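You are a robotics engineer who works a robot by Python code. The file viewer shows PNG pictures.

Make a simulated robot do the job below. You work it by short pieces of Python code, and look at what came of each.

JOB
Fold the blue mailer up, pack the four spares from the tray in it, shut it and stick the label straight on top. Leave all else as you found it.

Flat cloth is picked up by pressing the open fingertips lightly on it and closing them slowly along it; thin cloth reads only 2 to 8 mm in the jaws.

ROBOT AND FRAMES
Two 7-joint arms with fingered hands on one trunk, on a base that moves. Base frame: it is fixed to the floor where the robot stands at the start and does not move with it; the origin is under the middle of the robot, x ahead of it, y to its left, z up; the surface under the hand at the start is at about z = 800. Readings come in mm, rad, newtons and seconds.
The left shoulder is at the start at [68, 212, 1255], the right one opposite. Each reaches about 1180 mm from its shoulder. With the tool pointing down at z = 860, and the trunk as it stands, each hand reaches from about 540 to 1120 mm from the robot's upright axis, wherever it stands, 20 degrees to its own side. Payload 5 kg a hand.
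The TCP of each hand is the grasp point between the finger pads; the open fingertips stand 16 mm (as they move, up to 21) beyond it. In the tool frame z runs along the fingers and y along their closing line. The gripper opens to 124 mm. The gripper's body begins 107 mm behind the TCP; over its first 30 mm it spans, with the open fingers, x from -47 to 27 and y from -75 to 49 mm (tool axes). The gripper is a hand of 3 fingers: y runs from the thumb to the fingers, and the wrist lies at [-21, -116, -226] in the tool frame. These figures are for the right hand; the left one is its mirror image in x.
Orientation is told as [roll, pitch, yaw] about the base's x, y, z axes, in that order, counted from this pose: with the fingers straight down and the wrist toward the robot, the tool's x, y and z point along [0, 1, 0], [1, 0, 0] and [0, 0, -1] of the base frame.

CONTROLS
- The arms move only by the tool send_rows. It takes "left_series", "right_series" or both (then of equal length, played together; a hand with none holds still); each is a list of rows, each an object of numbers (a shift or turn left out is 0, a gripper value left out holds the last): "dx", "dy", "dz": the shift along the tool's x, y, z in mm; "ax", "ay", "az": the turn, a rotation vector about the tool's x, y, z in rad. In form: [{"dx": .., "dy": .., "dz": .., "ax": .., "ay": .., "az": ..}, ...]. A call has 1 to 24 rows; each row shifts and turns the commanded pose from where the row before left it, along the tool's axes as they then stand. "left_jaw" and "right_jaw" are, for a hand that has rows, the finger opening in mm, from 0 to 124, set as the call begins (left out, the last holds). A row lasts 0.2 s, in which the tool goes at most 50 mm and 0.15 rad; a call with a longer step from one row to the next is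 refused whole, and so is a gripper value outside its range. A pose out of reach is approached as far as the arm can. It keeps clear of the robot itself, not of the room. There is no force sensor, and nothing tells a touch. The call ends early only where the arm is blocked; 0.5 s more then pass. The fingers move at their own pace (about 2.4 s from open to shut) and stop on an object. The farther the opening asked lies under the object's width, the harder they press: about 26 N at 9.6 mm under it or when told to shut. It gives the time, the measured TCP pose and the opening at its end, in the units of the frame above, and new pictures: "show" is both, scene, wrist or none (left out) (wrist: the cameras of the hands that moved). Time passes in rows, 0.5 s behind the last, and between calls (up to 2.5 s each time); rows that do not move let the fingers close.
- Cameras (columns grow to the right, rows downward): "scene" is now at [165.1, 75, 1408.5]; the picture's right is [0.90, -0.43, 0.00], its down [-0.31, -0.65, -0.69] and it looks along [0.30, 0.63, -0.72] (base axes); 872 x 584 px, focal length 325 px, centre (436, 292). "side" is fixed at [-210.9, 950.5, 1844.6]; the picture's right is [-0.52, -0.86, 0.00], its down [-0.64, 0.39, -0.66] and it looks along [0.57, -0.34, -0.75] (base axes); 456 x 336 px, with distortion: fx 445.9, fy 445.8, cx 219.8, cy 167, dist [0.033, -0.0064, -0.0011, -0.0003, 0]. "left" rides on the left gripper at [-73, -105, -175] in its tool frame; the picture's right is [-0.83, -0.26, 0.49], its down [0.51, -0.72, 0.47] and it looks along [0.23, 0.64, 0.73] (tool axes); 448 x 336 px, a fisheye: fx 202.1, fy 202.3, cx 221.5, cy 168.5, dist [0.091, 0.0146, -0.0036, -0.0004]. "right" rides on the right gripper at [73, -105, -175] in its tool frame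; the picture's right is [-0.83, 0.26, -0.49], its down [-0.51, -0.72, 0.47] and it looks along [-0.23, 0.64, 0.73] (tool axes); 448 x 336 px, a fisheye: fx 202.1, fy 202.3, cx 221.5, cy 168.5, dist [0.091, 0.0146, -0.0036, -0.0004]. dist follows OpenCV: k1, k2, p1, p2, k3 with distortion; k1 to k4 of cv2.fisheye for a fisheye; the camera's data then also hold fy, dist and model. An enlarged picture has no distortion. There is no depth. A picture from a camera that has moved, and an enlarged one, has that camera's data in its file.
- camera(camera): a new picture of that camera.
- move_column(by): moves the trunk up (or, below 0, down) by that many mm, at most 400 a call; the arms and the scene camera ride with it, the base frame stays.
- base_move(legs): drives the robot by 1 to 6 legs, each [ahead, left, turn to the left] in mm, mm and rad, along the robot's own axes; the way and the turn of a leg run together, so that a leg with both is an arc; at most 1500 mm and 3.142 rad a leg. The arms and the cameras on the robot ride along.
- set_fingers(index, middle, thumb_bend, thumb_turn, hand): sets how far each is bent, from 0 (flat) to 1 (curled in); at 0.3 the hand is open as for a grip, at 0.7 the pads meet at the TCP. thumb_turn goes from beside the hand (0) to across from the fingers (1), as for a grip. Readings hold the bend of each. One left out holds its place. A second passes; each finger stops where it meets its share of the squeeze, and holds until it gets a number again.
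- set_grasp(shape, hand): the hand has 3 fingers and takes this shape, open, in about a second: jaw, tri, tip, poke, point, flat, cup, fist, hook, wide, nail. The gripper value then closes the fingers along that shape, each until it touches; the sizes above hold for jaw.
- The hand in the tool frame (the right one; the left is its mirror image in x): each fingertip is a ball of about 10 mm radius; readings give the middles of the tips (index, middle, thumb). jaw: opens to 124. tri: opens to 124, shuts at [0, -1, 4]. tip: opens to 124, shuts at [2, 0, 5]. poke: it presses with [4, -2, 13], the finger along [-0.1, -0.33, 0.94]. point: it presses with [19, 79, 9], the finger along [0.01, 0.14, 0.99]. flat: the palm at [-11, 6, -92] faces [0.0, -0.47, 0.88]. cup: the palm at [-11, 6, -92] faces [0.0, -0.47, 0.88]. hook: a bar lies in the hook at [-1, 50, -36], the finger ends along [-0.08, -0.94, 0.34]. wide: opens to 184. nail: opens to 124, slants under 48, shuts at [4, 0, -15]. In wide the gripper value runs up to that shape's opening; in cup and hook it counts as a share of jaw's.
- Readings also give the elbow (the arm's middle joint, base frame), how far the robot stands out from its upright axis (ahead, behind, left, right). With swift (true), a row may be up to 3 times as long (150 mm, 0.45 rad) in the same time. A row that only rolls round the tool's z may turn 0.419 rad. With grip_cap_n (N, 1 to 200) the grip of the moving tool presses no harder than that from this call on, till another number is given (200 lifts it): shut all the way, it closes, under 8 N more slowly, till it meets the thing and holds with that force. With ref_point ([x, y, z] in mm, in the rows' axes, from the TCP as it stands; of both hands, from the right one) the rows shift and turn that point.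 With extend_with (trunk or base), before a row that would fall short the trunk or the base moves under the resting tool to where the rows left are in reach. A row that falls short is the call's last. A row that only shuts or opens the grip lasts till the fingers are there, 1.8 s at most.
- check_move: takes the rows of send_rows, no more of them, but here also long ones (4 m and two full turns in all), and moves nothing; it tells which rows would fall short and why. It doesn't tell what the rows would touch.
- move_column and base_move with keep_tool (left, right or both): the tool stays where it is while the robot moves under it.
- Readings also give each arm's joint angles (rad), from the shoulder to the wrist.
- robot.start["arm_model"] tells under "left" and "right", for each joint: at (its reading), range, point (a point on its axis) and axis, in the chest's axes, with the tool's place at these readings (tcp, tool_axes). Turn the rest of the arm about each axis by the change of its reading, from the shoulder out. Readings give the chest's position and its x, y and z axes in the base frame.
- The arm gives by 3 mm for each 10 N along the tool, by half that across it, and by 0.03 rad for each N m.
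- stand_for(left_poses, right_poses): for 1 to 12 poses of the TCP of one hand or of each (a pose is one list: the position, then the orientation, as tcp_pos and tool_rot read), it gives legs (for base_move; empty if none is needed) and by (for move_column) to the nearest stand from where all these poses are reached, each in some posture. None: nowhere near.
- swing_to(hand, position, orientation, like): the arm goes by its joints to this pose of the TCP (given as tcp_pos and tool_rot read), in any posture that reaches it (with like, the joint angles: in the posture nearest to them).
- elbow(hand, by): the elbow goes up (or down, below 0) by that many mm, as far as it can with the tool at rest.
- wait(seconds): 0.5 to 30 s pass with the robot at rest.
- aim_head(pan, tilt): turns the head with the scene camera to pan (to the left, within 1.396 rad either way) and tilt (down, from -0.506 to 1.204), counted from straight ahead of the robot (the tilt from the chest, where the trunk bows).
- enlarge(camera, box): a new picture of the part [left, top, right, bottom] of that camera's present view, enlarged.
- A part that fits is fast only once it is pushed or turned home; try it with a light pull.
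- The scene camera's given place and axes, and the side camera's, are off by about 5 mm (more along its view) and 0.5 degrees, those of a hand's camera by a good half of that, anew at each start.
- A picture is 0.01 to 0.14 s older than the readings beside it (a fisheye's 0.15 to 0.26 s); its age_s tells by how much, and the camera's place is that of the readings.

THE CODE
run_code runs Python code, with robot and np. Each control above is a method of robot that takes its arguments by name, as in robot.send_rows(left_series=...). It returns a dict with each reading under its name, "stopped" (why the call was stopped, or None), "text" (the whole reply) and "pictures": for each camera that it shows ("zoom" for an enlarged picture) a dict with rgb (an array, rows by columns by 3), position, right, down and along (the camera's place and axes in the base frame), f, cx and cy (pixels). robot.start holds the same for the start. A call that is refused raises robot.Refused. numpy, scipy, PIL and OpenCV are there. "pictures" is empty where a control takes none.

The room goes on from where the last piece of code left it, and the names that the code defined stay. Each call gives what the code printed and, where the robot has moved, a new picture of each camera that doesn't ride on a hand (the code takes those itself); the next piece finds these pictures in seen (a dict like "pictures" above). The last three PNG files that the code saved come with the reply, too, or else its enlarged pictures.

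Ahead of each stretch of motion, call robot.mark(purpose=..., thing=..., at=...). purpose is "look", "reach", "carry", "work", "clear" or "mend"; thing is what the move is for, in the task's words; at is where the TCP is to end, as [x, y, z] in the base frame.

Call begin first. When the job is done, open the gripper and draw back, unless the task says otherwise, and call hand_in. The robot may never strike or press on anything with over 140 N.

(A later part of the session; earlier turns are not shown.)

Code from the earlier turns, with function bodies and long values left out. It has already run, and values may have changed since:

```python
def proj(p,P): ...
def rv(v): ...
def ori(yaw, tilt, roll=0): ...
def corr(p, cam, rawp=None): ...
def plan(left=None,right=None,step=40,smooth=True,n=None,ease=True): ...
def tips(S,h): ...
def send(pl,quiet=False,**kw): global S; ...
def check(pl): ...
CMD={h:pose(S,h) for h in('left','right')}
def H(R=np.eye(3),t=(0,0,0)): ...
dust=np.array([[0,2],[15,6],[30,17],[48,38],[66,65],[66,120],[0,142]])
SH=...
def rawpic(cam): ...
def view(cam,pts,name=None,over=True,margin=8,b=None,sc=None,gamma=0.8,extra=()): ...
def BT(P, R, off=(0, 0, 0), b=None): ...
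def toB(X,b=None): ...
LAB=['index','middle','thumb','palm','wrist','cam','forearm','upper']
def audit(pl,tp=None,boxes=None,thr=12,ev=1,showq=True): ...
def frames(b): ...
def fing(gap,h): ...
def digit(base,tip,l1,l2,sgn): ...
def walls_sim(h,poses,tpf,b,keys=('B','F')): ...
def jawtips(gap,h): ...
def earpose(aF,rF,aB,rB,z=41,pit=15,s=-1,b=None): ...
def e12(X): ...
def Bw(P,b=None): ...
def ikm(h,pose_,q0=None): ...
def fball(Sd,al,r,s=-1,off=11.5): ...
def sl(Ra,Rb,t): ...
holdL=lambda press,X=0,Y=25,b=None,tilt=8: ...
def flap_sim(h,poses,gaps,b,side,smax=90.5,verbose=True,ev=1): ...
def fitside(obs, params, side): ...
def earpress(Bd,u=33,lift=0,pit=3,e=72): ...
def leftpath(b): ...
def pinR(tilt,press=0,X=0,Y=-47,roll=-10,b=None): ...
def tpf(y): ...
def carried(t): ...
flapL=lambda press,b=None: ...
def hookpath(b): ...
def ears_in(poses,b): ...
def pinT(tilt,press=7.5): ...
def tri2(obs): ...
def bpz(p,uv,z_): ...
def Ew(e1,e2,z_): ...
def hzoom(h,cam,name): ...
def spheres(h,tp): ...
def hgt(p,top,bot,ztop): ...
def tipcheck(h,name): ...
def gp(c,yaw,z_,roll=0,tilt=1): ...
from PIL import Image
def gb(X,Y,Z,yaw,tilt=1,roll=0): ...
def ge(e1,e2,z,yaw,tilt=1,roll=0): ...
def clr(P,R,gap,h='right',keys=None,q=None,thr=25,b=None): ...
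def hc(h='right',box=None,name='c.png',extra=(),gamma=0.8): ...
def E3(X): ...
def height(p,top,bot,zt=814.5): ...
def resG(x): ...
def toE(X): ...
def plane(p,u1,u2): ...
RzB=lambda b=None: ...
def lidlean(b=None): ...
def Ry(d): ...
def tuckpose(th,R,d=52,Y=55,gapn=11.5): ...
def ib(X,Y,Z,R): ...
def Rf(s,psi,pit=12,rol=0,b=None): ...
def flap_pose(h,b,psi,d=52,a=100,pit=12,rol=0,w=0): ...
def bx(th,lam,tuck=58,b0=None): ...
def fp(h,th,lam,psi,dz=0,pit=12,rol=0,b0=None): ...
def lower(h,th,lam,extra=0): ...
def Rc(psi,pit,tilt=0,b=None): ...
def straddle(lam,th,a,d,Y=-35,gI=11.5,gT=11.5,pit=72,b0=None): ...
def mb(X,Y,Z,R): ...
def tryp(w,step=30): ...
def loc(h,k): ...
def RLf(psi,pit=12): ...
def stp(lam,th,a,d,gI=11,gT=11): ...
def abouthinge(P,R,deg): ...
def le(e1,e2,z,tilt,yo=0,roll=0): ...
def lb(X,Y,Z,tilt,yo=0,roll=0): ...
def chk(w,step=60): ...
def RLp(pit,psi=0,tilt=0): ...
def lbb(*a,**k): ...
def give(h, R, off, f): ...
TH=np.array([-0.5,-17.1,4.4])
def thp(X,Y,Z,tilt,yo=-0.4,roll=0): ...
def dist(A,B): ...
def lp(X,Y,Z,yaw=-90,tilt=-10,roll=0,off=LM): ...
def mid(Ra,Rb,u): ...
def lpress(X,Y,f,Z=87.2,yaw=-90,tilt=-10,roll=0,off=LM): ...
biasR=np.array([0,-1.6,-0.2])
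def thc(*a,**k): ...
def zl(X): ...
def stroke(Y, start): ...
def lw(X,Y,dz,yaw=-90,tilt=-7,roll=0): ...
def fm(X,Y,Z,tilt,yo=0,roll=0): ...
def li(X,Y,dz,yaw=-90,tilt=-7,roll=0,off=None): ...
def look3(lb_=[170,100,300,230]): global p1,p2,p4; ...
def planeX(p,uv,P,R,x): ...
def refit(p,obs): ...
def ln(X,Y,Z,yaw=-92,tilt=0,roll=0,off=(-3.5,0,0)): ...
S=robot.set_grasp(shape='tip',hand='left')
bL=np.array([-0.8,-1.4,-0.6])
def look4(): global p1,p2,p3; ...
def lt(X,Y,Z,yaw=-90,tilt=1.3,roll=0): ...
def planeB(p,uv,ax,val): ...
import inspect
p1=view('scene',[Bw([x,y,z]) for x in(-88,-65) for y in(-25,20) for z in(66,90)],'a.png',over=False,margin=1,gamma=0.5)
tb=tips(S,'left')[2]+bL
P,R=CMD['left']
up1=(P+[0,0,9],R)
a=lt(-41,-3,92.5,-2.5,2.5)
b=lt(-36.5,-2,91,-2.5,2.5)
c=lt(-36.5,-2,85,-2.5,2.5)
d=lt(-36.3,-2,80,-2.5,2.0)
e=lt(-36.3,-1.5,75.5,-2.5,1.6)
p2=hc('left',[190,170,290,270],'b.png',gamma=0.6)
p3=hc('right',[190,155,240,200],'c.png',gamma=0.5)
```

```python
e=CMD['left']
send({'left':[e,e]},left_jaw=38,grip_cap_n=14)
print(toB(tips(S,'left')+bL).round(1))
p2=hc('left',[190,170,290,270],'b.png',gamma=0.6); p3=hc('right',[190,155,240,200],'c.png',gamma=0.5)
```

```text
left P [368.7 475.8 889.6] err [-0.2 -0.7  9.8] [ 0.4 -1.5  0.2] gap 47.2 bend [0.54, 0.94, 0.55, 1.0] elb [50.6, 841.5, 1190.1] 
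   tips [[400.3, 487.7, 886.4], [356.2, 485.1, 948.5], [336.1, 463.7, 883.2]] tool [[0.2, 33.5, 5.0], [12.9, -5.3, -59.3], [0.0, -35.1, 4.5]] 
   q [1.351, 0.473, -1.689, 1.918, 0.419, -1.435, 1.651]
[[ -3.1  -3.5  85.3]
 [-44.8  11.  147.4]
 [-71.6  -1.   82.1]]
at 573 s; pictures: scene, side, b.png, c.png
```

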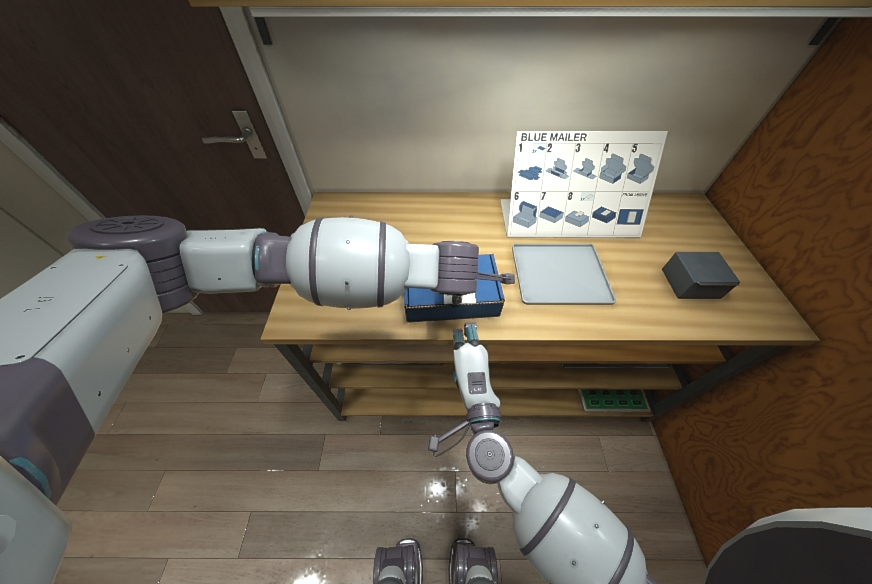

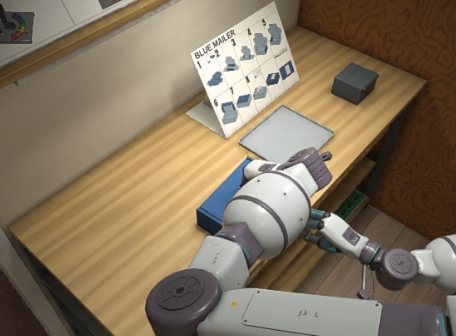

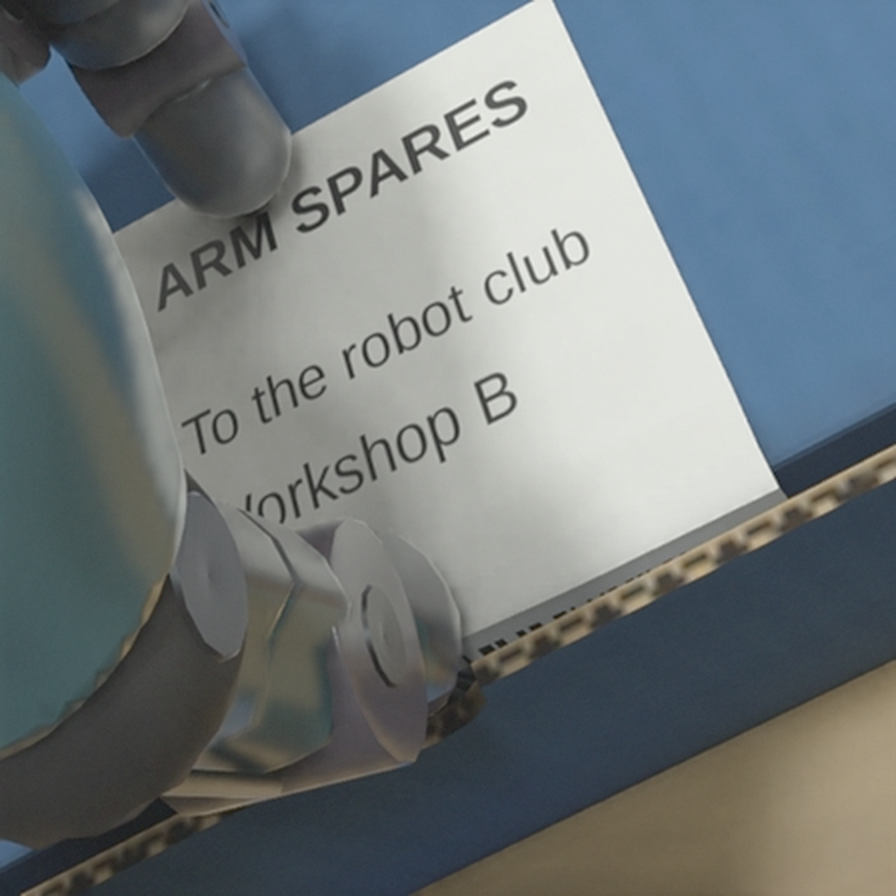

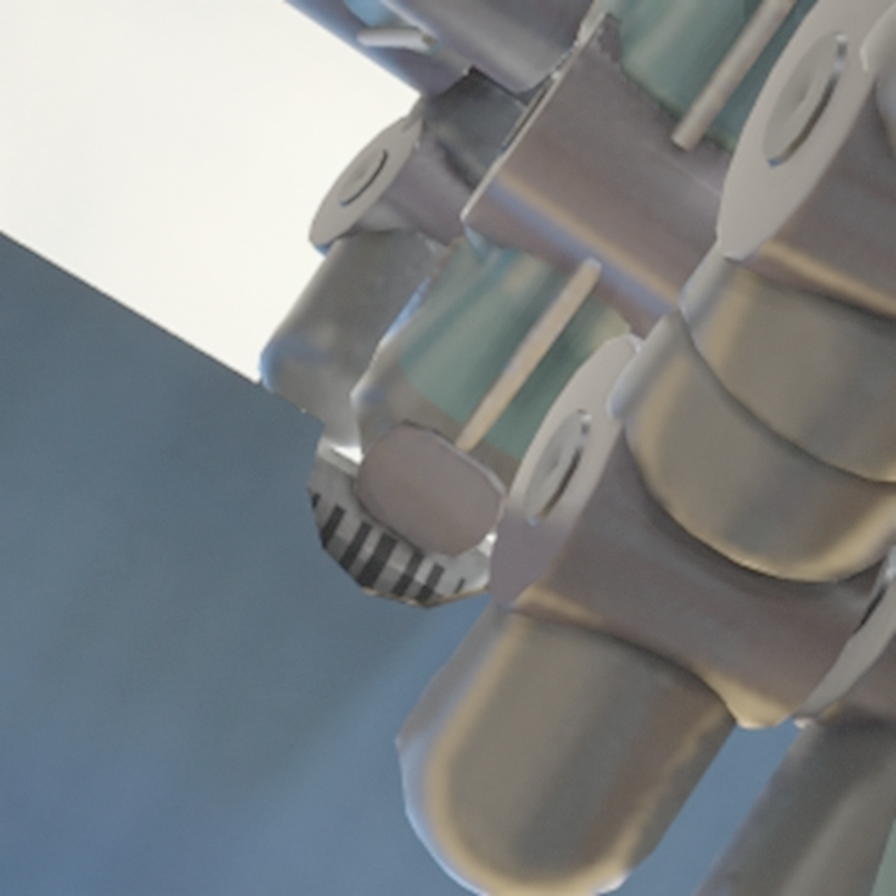

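```python
piv=Bw([3.5,-3.5,74.3])-bL; axY=RzB()@rv([0,0,np.radians(-2.5)])@np.array([0,1.,0])
def about(p,deg,piv=piv,ax=axY,d=(0,0,0)):
    Q=rv(np.array(ax)*np.radians(deg)); return (piv+Q@(p[0]-piv)+RzB()@np.array(d,float),Q@p[1])
e0=CMD['left']
robot.mark(purpose='mend',thing='label',at=about(e0,4.5)[0].round().tolist())
send({'left':[about(e0,a) for a in(0.8,1.8,2.8,3.8,4.5)]})
print(toB(tips(S,'left')+bL).round(1))
p2=hc('left',[190,170,290,270],'b.png',gamma=0.6); p3=hc('right',[190,155,240,200],'c.png',gamma=0.5)
p1=view('scene',[Bw([x,y,z]) for x in(-88,-55) for y in(-55,35) for z in(66,90)],'a.png',over=False,margin=1,gamma=0.6)
```

```text
left P [370.4 474.8 890.8] err [ 1.1 -1.9  7.9] [ 0.3 -1.3  0.1] gap 35.2 bend [0.62, 0.93, 0.58, 1.0] elb [58.0, 844.9, 1189.7] 
   tips [[391.8, 479.9, 886.0], [363.7, 484.8, 947.9], [342.3, 464.4, 888.4]] tool [[-2.6, 22.0, 4.2], [11.5, -4.4, -57.0], [-0.1, -29.9, 3.2]] 
   q [1.36, 0.469, -1.662, 1.89, 0.529, -1.421, 1.599]
[[-13.9  -7.5  84.9]
 [-38.    7.8 146.8]
 [-65.6  -2.8  87.3]]
at 574 s; pictures: scene, side, b.png, c.png, a.png
```

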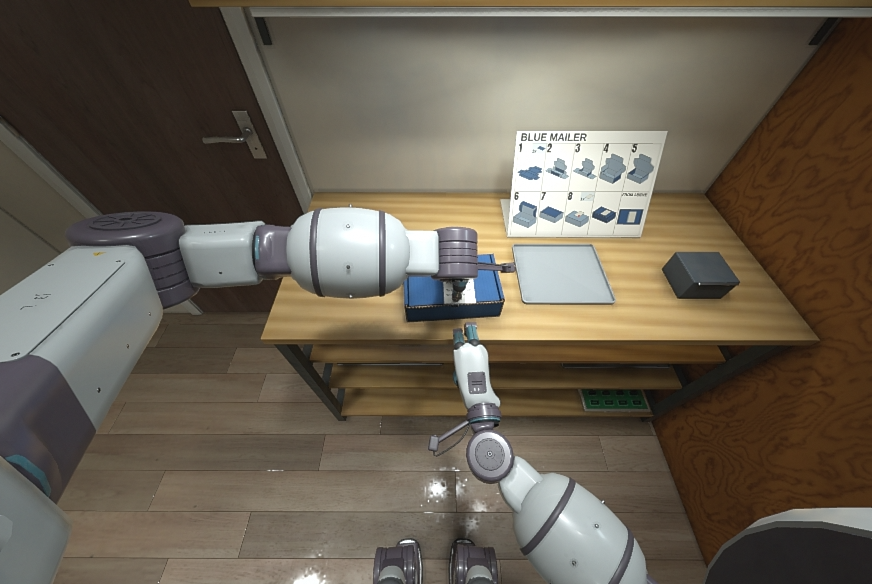

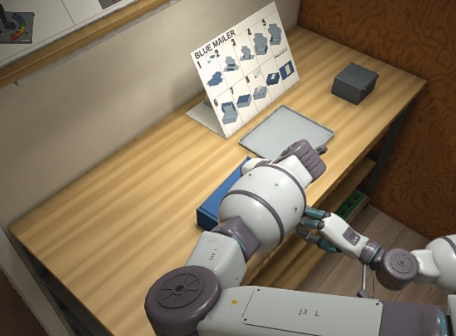

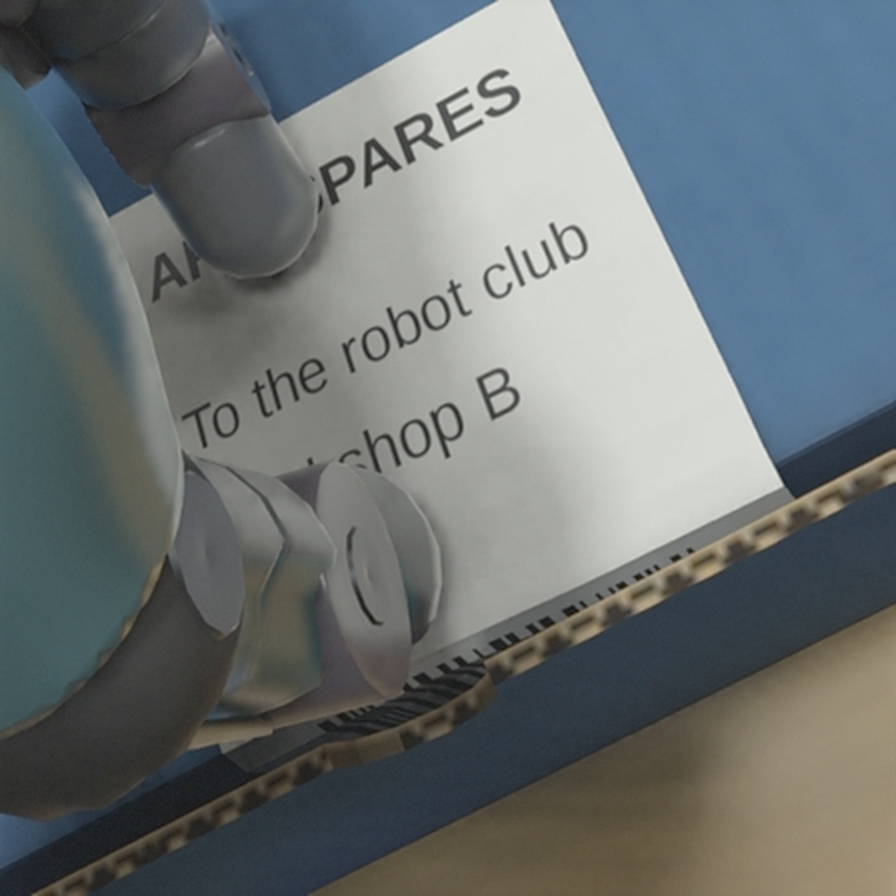

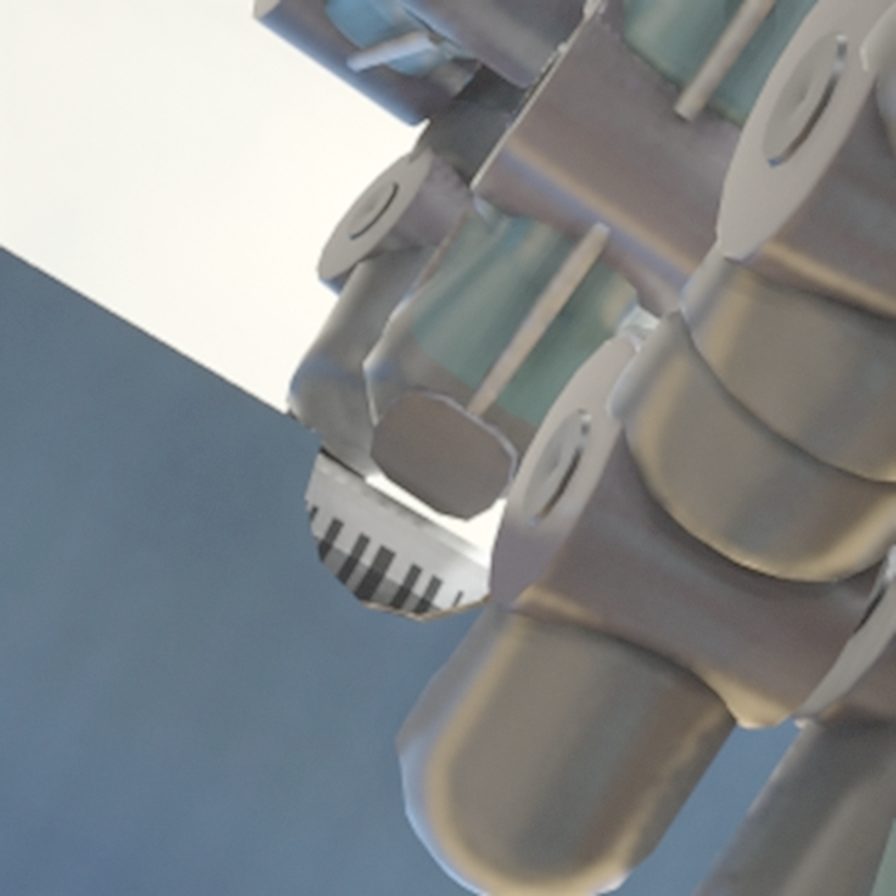

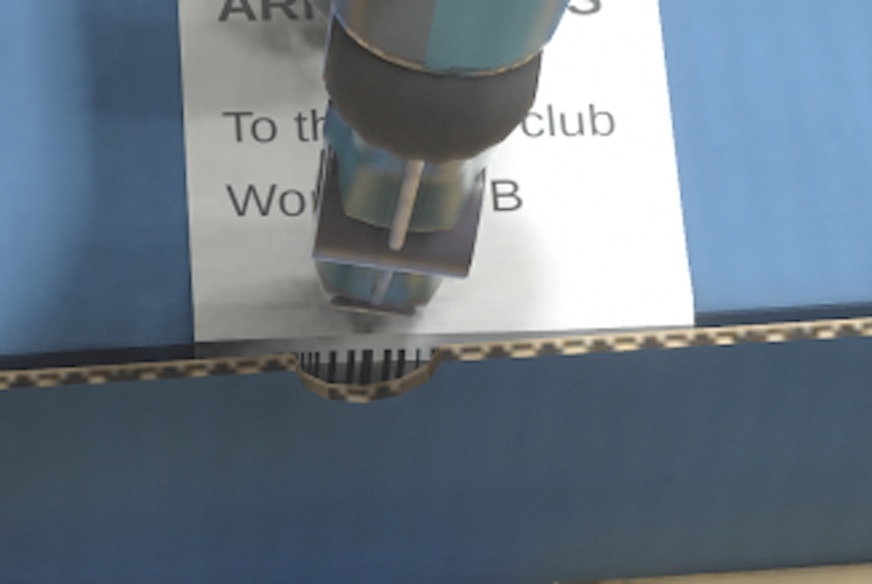

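```python
print(H); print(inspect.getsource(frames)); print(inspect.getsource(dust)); print({k:np.round(v,1).tolist() for k,v in SH.items() if k in('lid','tuck','dL','dR','F','B')} if isinstance(SH,dict) else SH)
pc_=view('scene',[bpz(corr(rawpic('scene'),'scene')|{'sc':1},uv,900) for uv in((508,128),(670,240))],'a.png',over=False,margin=1) if False else None
z1=robot.enlarge(camera='scene',box=[505,180,660,242]); Image.fromarray(z1['pictures']['zoom']['rgb']).save('a.png')
```

```text
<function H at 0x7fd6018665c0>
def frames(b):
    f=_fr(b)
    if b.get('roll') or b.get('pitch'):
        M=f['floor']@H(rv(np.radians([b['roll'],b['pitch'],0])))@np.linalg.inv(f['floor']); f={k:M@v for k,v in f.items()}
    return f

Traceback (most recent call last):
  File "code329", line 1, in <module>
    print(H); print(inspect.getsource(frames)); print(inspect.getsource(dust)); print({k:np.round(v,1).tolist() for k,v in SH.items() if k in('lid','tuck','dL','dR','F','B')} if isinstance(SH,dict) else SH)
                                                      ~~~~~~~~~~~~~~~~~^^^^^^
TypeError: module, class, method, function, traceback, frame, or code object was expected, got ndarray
at 574 s; pictures: none, as the robot has not moved
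```

```python
print(dust)
print({k:np.round(v,1).tolist() for k,v in SH.items()})
z1=robot.enlarge(camera='scene',box=[505,180,660,242]); Image.fromarray(z1['pictures']['zoom']['rgb']).save('a.png')
```

```text
[[  0   2]
 [ 15   6]
 [ 30  17]
 [ 48  38]
 [ 66  65]
 [ 66 120]
 [  0 142]]
{'floor': [[-77, -120], [77, -120], [77, 120], [-77, 120]], 'F': [[0.0, -118.3], [76.0, -118.3], [76.0, -11.0], [68.0, -8.0], [65.0, 0.0], [68.0, 8.0], [76.0, 11.0], [76.0, 118.3], [0.0, 118.3]], 'B': [[0.0, -118.3], [74.5, -118.3], [74.5, 118.3], [0.0, 118.3]], 'eFL': [[0.0, 3.0], [69.0, 3.0], [72.3, 6.0], [72.3, 59.0], [47.0, 71.0], [0.0, 73.0]], 'eFR': [[0.0, -3.0], [69.0, -3.0], [72.3, -6.0], [72.3, -59.0], [47.0, -71.0], [0.0, -73.0]], 'eBL': [[0.0, -3.0], [69.0, -3.0], [72.3, -6.0], [72.3, -59.0], [47.0, -71.0], [0.0, -73.0]], 'eBR': [[0.0, 3.0], [69.0, 3.0], [72.3, 6.0], [72.3, 59.0], [47.0, 71.0], [0.0, 73.0]], 'lid': [[0, -110], [150, -110], [150, 110], [0, 110]], 'tuck': [[0, -106], [50, -106], [63, -101], [69, -88], [69, 88], [63, 101], [50, 106], [0, 106]], 'dL': [[0, -2], [15, -6], [30, -17], [48, -38], [66, -65], [66, -120], [0, -142]], 'dR': [[0, 2], [15, 6], [30, 17], [48, 38], [66, 65], [66, 120], [0, 142]], 'SL': [[0.0, -77.5], [76.7, -77.5], [76.7, 77.5], [0.0, 77.5]], 'tL': [[0, -73], [6, -73], [6, 73], [0, 73]], 'iL': [[0.0, -73.0], [73.5, -71.0], [73.5, -56.0], [76.5, -54.0], [76.5, -28.0], [73.5, -26.0], [73.5, 26.0], [76.5, 28.0], [76.5, 54.0], [73.5, 56.0], [73.5, 71.0], [0.0, 73.0]], 'SR': [[0.0, -77.5], [76.7, -77.5], [76.7, 77.5], [0.0, 77.5]], 'tR': [[0, -73], [6, -73], [6, 73], [0, 73]], 'iR': [[0.0, -73.0], [73.5, -71.0], [73.5, -56.0], [76.5, -54.0], [76.5, -28.0], [73.5, -26.0], [73.5, 26.0], [76.5, 28.0], [76.5, 54.0], [73.5, 56.0], [73.5, 71.0], [0.0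, 73.0]]}
at 574 s; pictures: a.png
```

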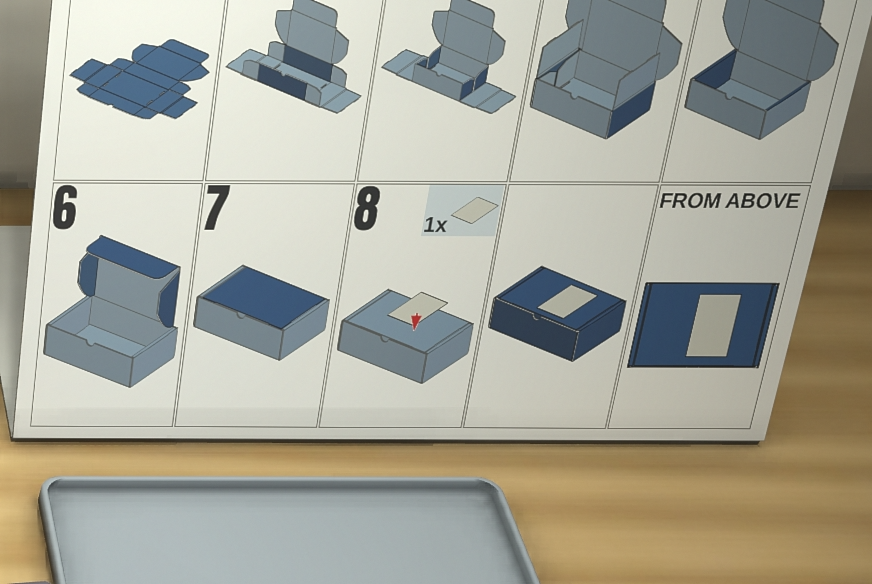

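```python
print(biasR, TH)
for g in (10,30,48,70,90,110,124):
    t=jawtips(g,'right'); sp=spheres('right',t); th_=sp[sp[:,4]==LAB.index('thumb')]; print(g,th_[:,1:3].round(0).tolist())
p3=hc('right',[150,130,300,280],'c.png',gamma=0.55)
```

```text
[ 0.  -1.6 -0.2] [ -0.5 -17.1   4.4]
10 [[-33.0, -112.0], [-35.0, -94.0], [-37.0, -76.0], [-39.0, -57.0], [-39.0, -57.0], [-35.0, -47.0], [-31.0, -37.0], [-27.0, -27.0], [-23.0, -17.0], [-19.0, -7.0], [-16.0, 3.0]]
30 [[-33.0, -112.0], [-37.0, -94.0], [-42.0, -76.0], [-46.0, -59.0], [-46.0, -59.0], [-43.0, -48.0], [-39.0, -38.0], [-36.0, -28.0], [-32.0, -18.0], [-29.0, -7.0], [-26.0, 3.0]]
48 [[-33.0, -112.0], [-39.0, -95.0], [-45.0, -77.0], [-51.0, -60.0], [-51.0, -60.0], [-48.0, -49.0], [-45.0, -39.0], [-43.0, -28.0], [-40.0, -18.0], [-37.0, -7.0], [-34.0, 3.0]]
70 [[-33.0, -112.0], [-40.0, -95.0], [-47.0, -78.0], [-54.0, -61.0], [-54.0, -61.0], [-53.0, -51.0], [-51.0, -40.0], [-50.0, -29.0], [-48.0, -18.0], [-47.0, -8.0], [-46.0, 3.0]]
90 [[-33.0, -112.0], [-41.0, -95.0], [-48.0, -79.0], [-56.0, -62.0], [-56.0, -62.0], [-56.0, -51.0], [-56.0, -40.0], [-56.0, -29.0], [-56.0, -19.0], [-56.0, -8.0], [-56.0, 3.0]]
110 [[-33.0, -112.0], [-40.0, -95.0], [-46.0, -78.0], [-53.0, -61.0], [-53.0, -61.0], [-55.0, -50.0], [-57.0, -39.0], [-59.0, -29.0], [-61.0, -18.0], [-63.0, -8.0], [-66.0, 3.0]]
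124 [[-33.0, -112.0], [-39.0, -95.0], [-45.0, -78.0], [-52.0, -60.0], [-52.0, -60.0], [-55.0, -50.0], [-59.0, -39.0], [-62.0, -29.0], [-66.0, -19.0], [-69.0, -8.0], [-72.0, 2.0]]
at 574 s; pictures: c.png
```

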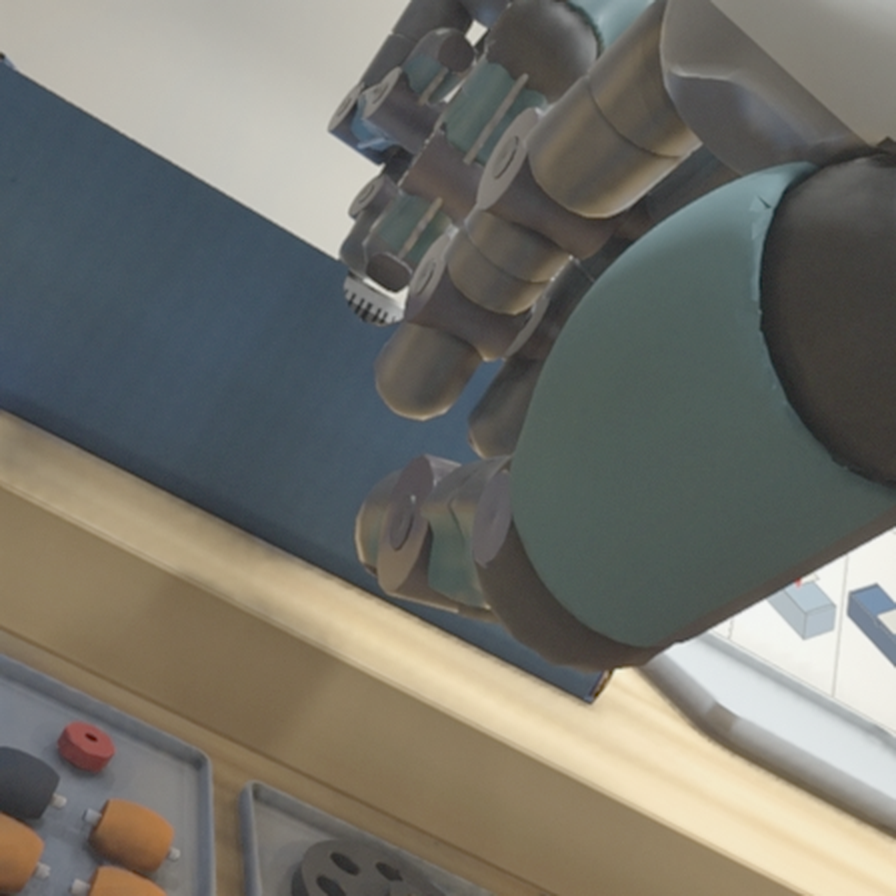

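```python
THR=np.array([0,-40.5,3.5]); bR=np.array([0.3,-1.0,0.0])
def rt(X,Y,Z,tilt=35,yo=-1,roll=0): P,R=BT([X,Y,Z],ori(yo,tilt,roll),THR); return (P-bR,R)
P,R=CMD['left']
WL=[(P+[0,0,18],R),lt(-5,-2,112,-20,-2),lt(45,0,112,-62,0),lt(81,0,100,-90,1.3)]
WR=[rt(-165,1,48,54),rt(-135,1,88,44),rt(-100,1,101,37),rt(-80,1,96,35)]
pl=plan(left=WL,right=WR,n=16); check(pl)
tl=np.array([[0,62,4],[13.4,-3.5,-57.5],[0,-63,3]]); tl0=np.array(S['left_fingertips'])
audit(pl,tp={'left':lambda i: tl0 if i<4 else tl0+(tl-tl0)*min(1,(i-3)/6),'right':lambda i: jawtips(10 if i<4 else min(60,10+10*(i-3)),'right')},thr=8)
for i in range(0,16,2): print(i,toB(pl['left'][i][0]).round(),toB(pl['right'][i][0]).round())
```

```text
16 rows: every row is in reach
left fingertips at the last pose, as now bent (base frame): [[483.0, 502.0, 900.0], [485.0, 532.0, 960.0], [465.0, 550.0, 900.0]]
right fingertips at the last pose, as now bent (base frame): [[367.0, 486.0, 927.0], [375.0, 465.0, 927.0], [345.0, 469.0, 910.0]]
0 l lid 8 index
left q end [ 1.48  0.46 -1.65  1.31  1.89 -0.81 -0.87] min margin 0.59 j 6 elb [  72.  843. 1243.]
right q end [ 0.27  0.44 -0.68  2.15  2.64  1.01 -2.24] min margin 0.22 j 5 elb [-30. -14. 926.]
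0 [-35.  -1.  98.] [-159.   -2.   55.]
2 [-18.  -1. 113.] [-150.    0.   72.]
4 [  4.  -1. 116.] [-139.    2.   89.]
6 [ 20.  -0. 116.] [-126.    2.  106.]
8 [ 34.   0. 116.] [-110.    2.  118.]
10 [ 49.   1. 116.] [-90.   2. 125.]
12 [ 65.   1. 111.] [-69.   2. 128.]
14 [ 79.   1. 105.] [-52.   1. 124.]
at 574 s; pictures: scene, side
```

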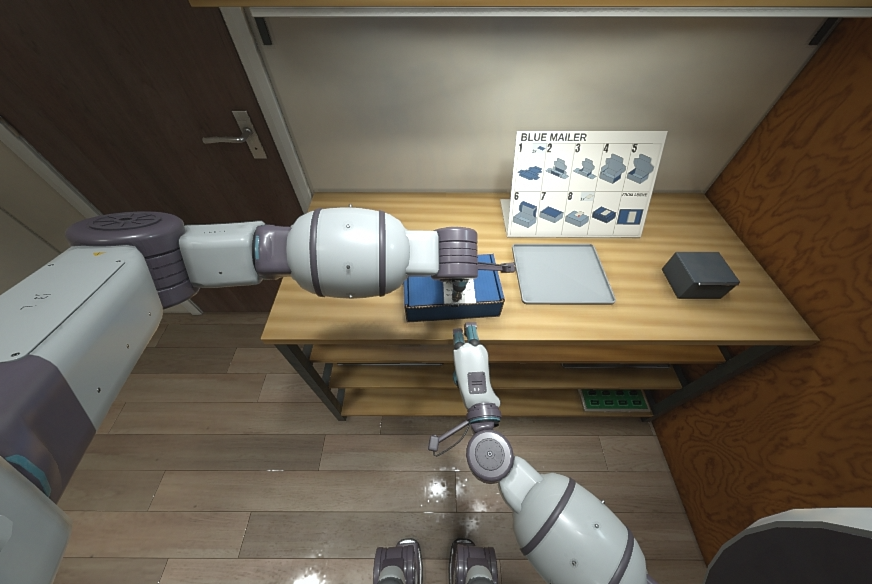

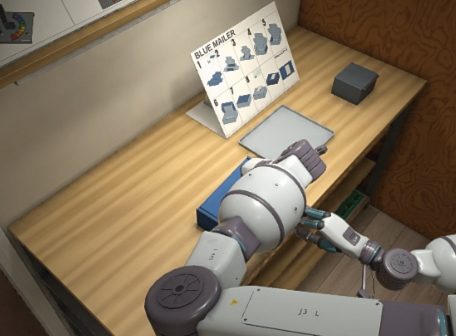

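```python
THR=np.array([0,-45.5,3.5])
WR=[rt(-168,1,48,55),rt(-138,1,88,48),rt(-100,1,101,43),rt(-80,1,96,42)]
pl=plan(left=WL,right=WR,n=16); check(pl)
audit(pl,tp={'left':lambda i: tl0+(tl-tl0)*min(1,(i)/6),'right':lambda i: jawtips(min(70,10+10*i),'right')},thr=8)
robot.mark(purpose='mend',thing='lid',at=WR[-1][0].round().tolist())
send(pl,left_jaw=105,right_jaw=70,grip_cap_n=200)
print(toB(tips(S,'left')+bL).round(1),toB(tips(S,'right')+bR).round(1))
p1=view('scene',[Bw([x,y,z]) for x in(-90,100) for y in(-135,135) for z in(0,80)],'a.png',over=False,margin=3,gamma=0.7)
p2=hc('left',None,'b.png',gamma=0.6); p3=hc('right',None,'c.png',gamma=0.6)
```

```text
16 rows: every row is in reach
left fingertips at the last pose, as now bent (base frame): [[483.0, 502.0, 900.0], [485.0, 532.0, 960.0], [465.0, 550.0, 900.0]]
right fingertips at the last pose, as now bent (base frame): [[366.0, 486.0, 936.0], [375.0, 465.0, 936.0], [347.0, 470.0, 916.0]]
0 l lid 8 index
left q end [ 1.48  0.46 -1.65  1.31  1.89 -0.81 -0.87] min margin 0.59 j 6 elb [  72.  843. 1243.]
right q end [ 0.22  0.43 -0.67  2.14  2.47  0.9  -2.14] min margin 0.32 j 4 elb [-51. -19. 923.]
left P [476.5 522.9 904.1] err [ 0.2 -0.2 -0.2] [0.1 0.1 0.2] gap 104.0 bend [0.36, 0.93, 0.36, 0.98] elb [74.7, 849.3, 1244.0] 
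   tips [[499.9, 465.3, 900.7], [485.0, 532.5, 961.0], [452.4, 580.4, 899.2]] tool [[-0.7, 62.1, 4.7], [11.5, -4.4, -57.0], [0.0, -62.4, 3.6]] 
   q [1.48, 0.463, -1.648, 1.321, 1.88, -0.808, -0.85]
right P [356.2 471.5 929.2] err [ 0.5 -2.  -0.3] [ 0.2  0.  -0.2] gap 67.7 bend [0.48, 0.48, 0.48, 1.0] elb [-52.6, -21.0, 922.8] 
   tips [[386.1, 493.7, 955.0], [395.6, 469.7, 954.9], [327.3, 459.9, 895.5]] tool [[9.9, 43.9, 4.9], [-15.9, 44.0, 5.0], [-0.4, -45.7, 4.1]] 
   q [0.213, 0.433, -0.672, 2.142, 2.461, 0.897, -2.129]
[[ 80.3 -62.4  99.6]
 [ 92.3   5.5 159.9]
 [ 80.6  62.1  98.1]] [[-12.8   7.4 154.5]
 [-13.2 -18.4 154.4]
 [-80.   -1.2  95. ]]
at 578 s; pictures: scene, side, a.png, b.png, c.png
```

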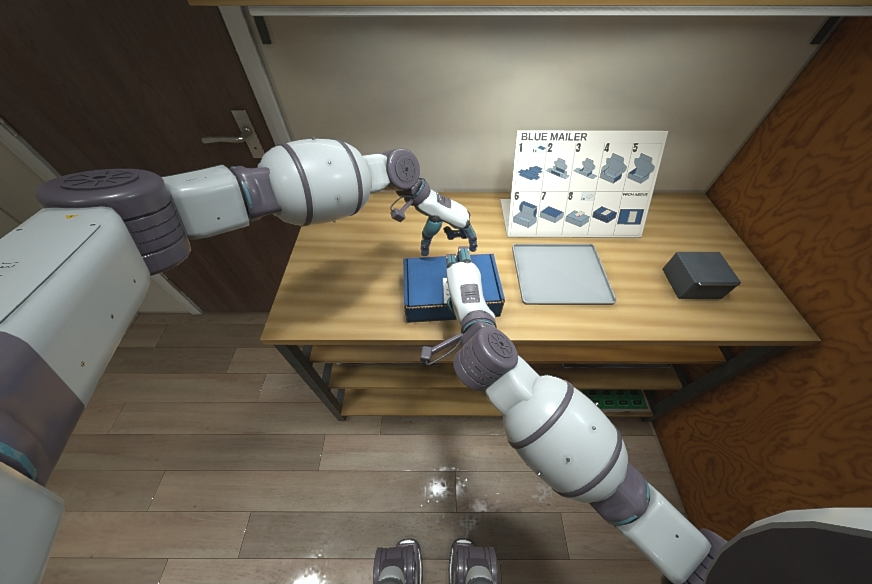

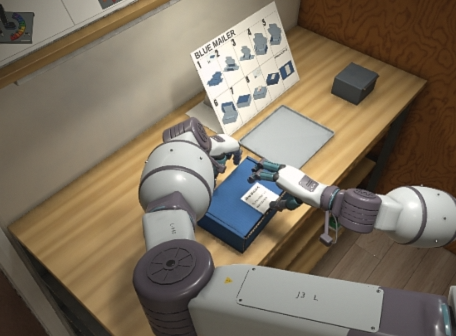

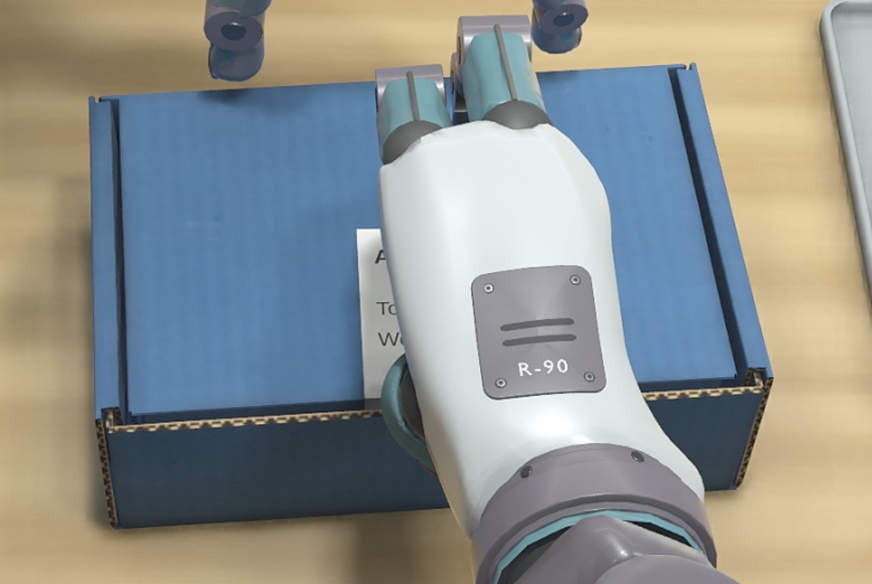

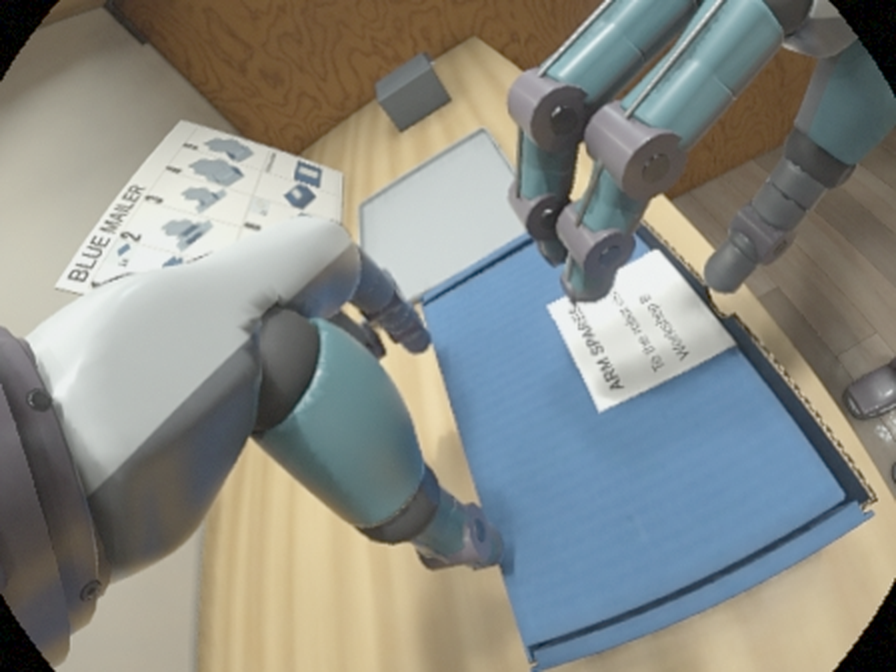

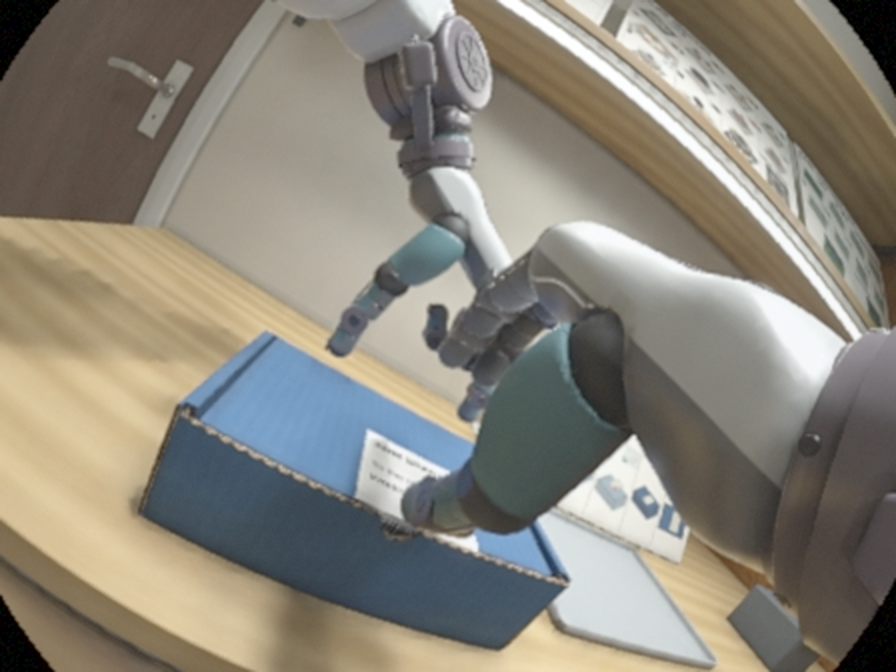

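```python
refit(p1,{'BLs':(90,96),'BRs':(695,63),'FLs':(96,421),'FRs':(772,378),'FLb':(113,529),'FRb':(739,489)})
for nm,uv,z in (('lidBL',(120,95),77),('lidBR',(668,65),77),('lidFL',(132,413),73.5),('lidFR',(735,377),73.5),('farL',(357,229),75.5),('foldL',(365,399),74)): print(nm,toB(bpz(p1,uv,800.5+z)).round(1))
for nm,uv,z in (('lidBL',(532,647),77),('lidBR',(424,303),77),('lidFL',(845,502),73.5),('farL',(600,411),75.5),('farR',(547,303),75.5),('foldL',(735,346),74),('foldR',(657,250),74)): print('L',nm,toB(bpz(p2,uv,800.5+z)).round(1))
print(toB(tips(S,'left')+bL).round(1),toB(tips(S,'right')+bR).round(1))
p2=hc('left',[330,110,390,170],'b.png',gamma=0.6); p3=hc('right',[175,225,235,285],'c.png',gamma=0.6)
tb=tips(S,'right')[2]
for p in(p2,p3): print(2*proj(p,np.array([tb,Bw([-81.5,0,66]),Bw([-81.5,11,77]),Bw([-81.5,-11,77])])).round())
```

```text
BOX [401.1 490.6] 22.48 res 1.0
lidBL [ 82.  111.2  77. ]
lidBR [  80.9 -110.6   77. ]
lidFL [-70.2 111.3  73.5]
lidFR [ -71.7 -108.4   73.5]
farL [ 6.8 22.8 75.5]
foldL [-71.1  27.1  74. ]
L lidBL [ 78.9 113.9  77. ]
L lidBR [  77.8 -114.4   77. ]
L lidFL [-68.9 115.3  73.5]
L farL [ 5.5 22.9 75.5]
L farR [  0.9 -56.   75.5]
L foldL [-70.6  28.4  74. ]
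L foldR [-74.2 -49.1  74. ]
[[ 80.4 -62.1  99.6]
 [ 92.3   5.7 159.9]
 [ 80.5  62.3  98.1]] [[-12.8   7.6 154.5]
 [-13.2 -18.2 154.4]
 [-80.   -1.2  95. ]]
[[374. 444.]
 [374. 618.]
 [470. 630.]
 [298. 482.]]
[[592. 334.]
 [386. 652.]
 [336. 482.]
 [588. 592.]]
at 578 s; pictures: b.png, c.png
```

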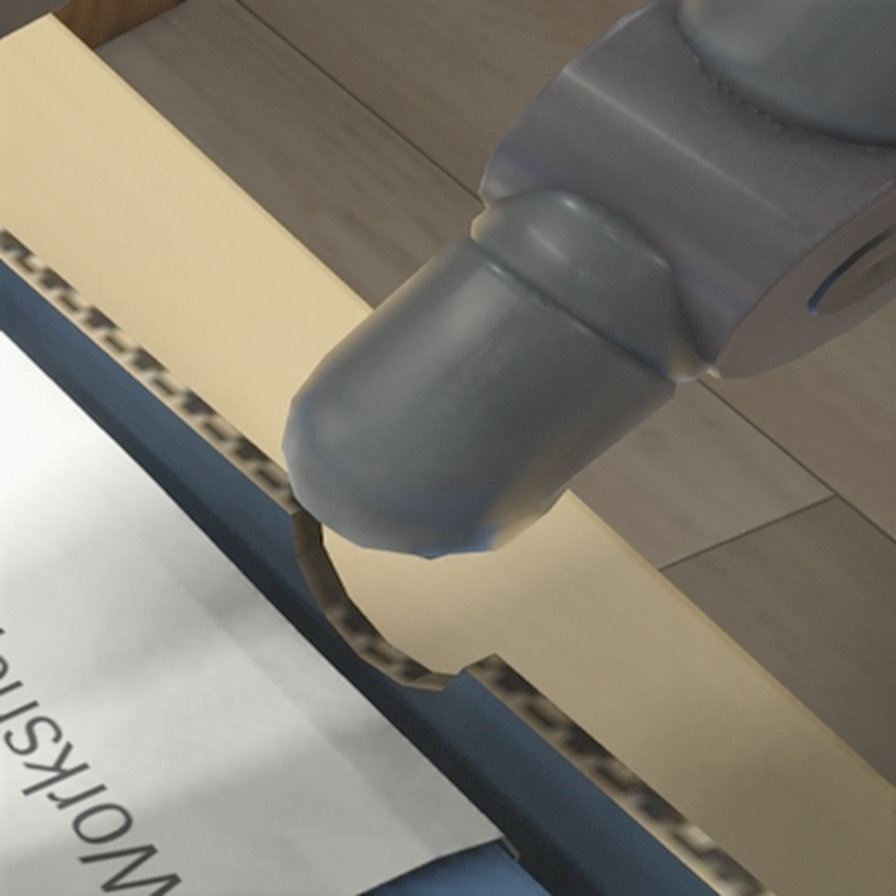

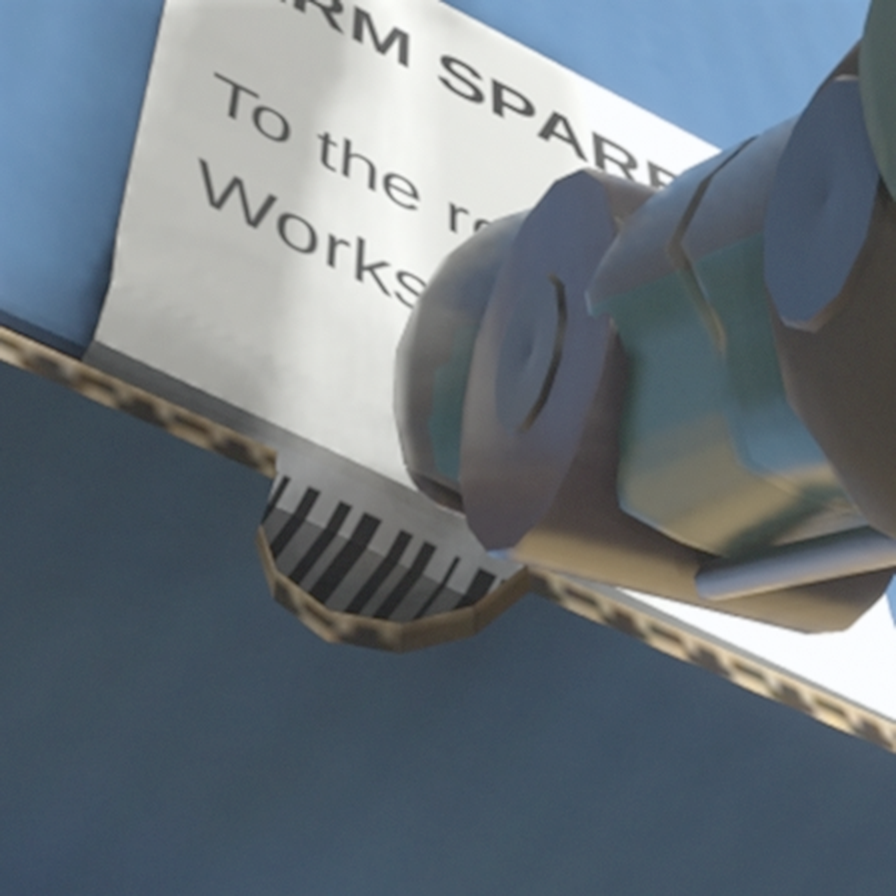

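```python
p2=hc('left',[335,150,385,200],'b.png',gamma=0.7); p3=hc('right',[160,210,210,260],'c.png',gamma=0.7)
p1=view('scene',[Bw([x,y,z]) for x in(-85,-25) for y in(15,45) for z in(70,80)],'a.png',over=False,margin=1,gamma=0.7)
print(toB(p2['position']).round(),toB(p3['position']).round())
```

```text
[  7. 106. 274.] [-245.   82.  187.]
at 578 s; pictures: b.png, c.png, a.png
```

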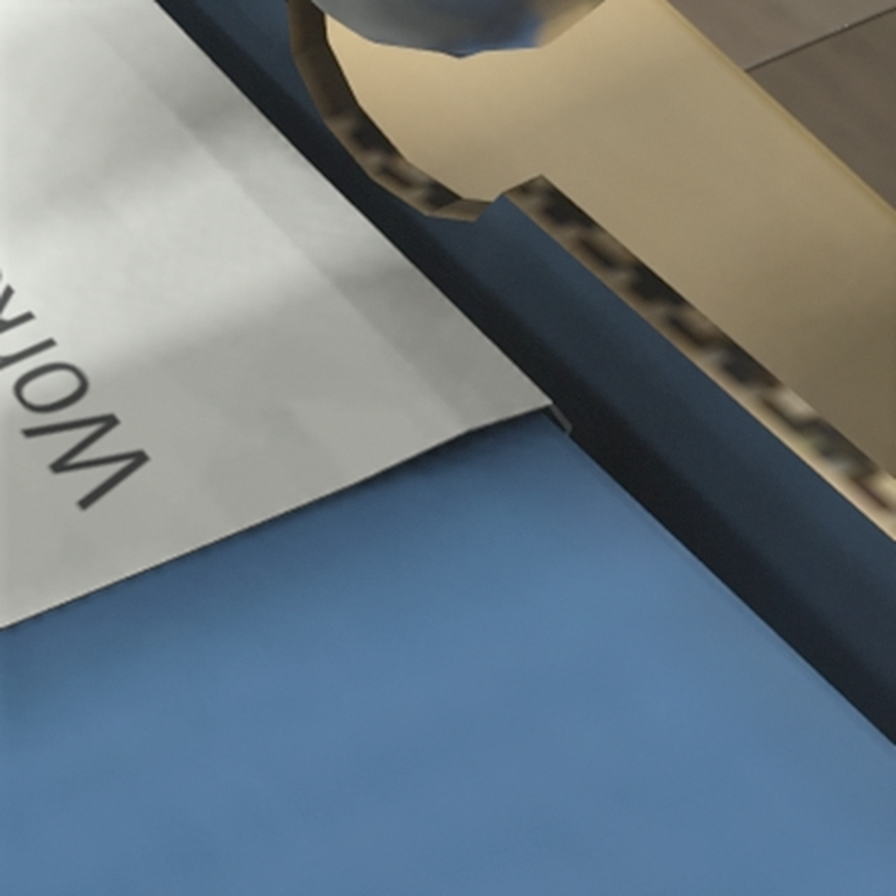

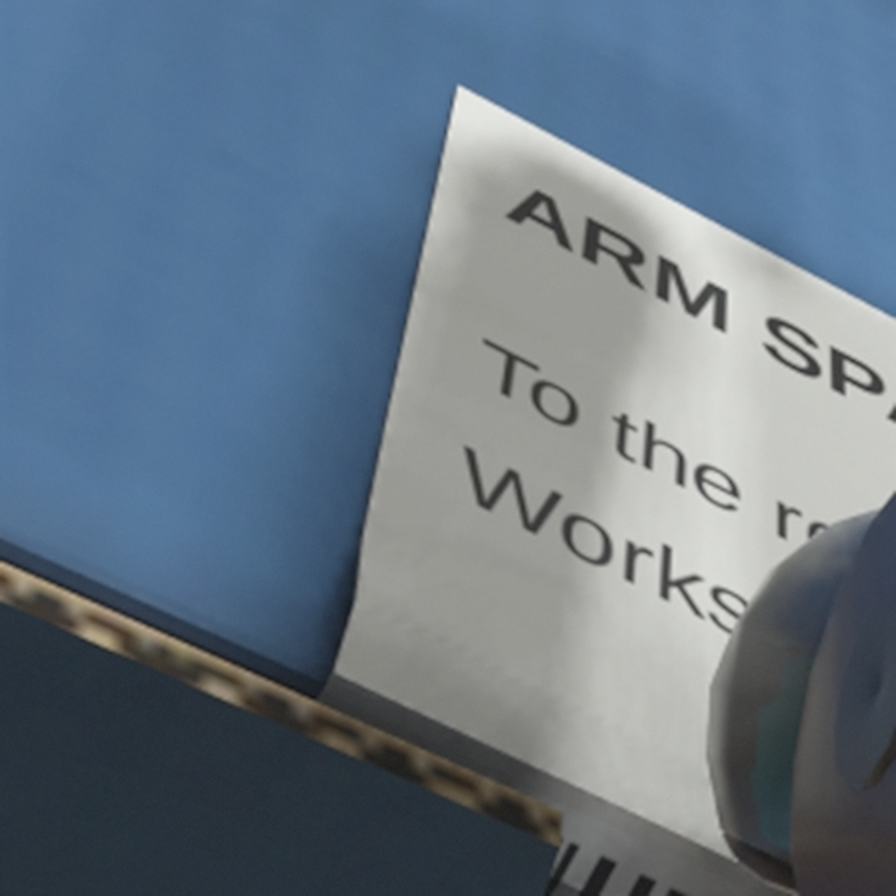

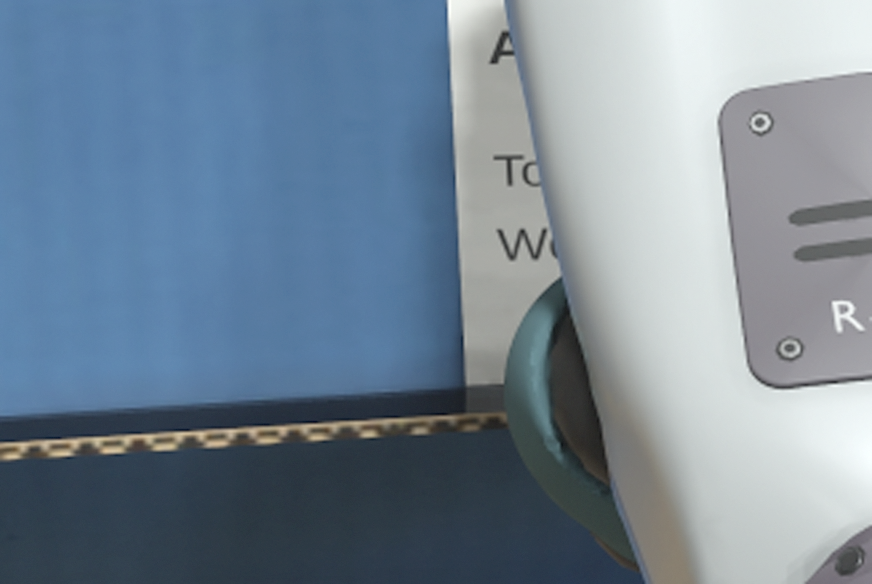

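```python
p2=hc('left',[330,110,390,170],'b.png',gamma=0.6); p3=hc('right',[175,225,235,285],'c.png',gamma=0.6)
for nm,a,b in(('notchL outer',(495,655),(258,478)),('notchL inner',(468,668),(277,452)),('notchR outer',(305,495),(527,590))):
    X,e=tri2([(p2,a),(p3,b)]); print(nm,toB(X).round(1),round(e,1),'R only',planeB(p3,b,2,77).round(1),planeB(p3,b,0,-82).round(1),'L only',planeB(p2,a,2,77).round(1))
X,e=tri2([(p2,(398,442)),(p3,(530,355))]); print('ball',toB(X).round(1),e,toB(tips(S,'right')[2]).round(1))
print(planeB(p2,(398,442),2,95).round(1))
```

```text
notchL outer [-81.5  15.   75.5] 1.4 R only [-84.6  17.5  77. ] [-82.   16.5  75.2] L only [-81.2  14.2  77. ]
notchL inner [-79.1  14.5  76. ] 0.7 R only [-80.9  15.9  77. ] [-82.   16.4  77.7] L only [-78.8  14.1  77. ]
notchR outer [-81.   -8.4  75.7] 1.6 R only [-84.   -5.4  77. ] [-82.   -6.4  75.6] L only [-81.   -9.5  77. ]
ball [-81.4   2.1  93.4] 1.9809164161706418 [-79.9  -0.1  95. ]
[-81.3   0.7  95. ]
at 578 s; pictures: b.png, c.png
```

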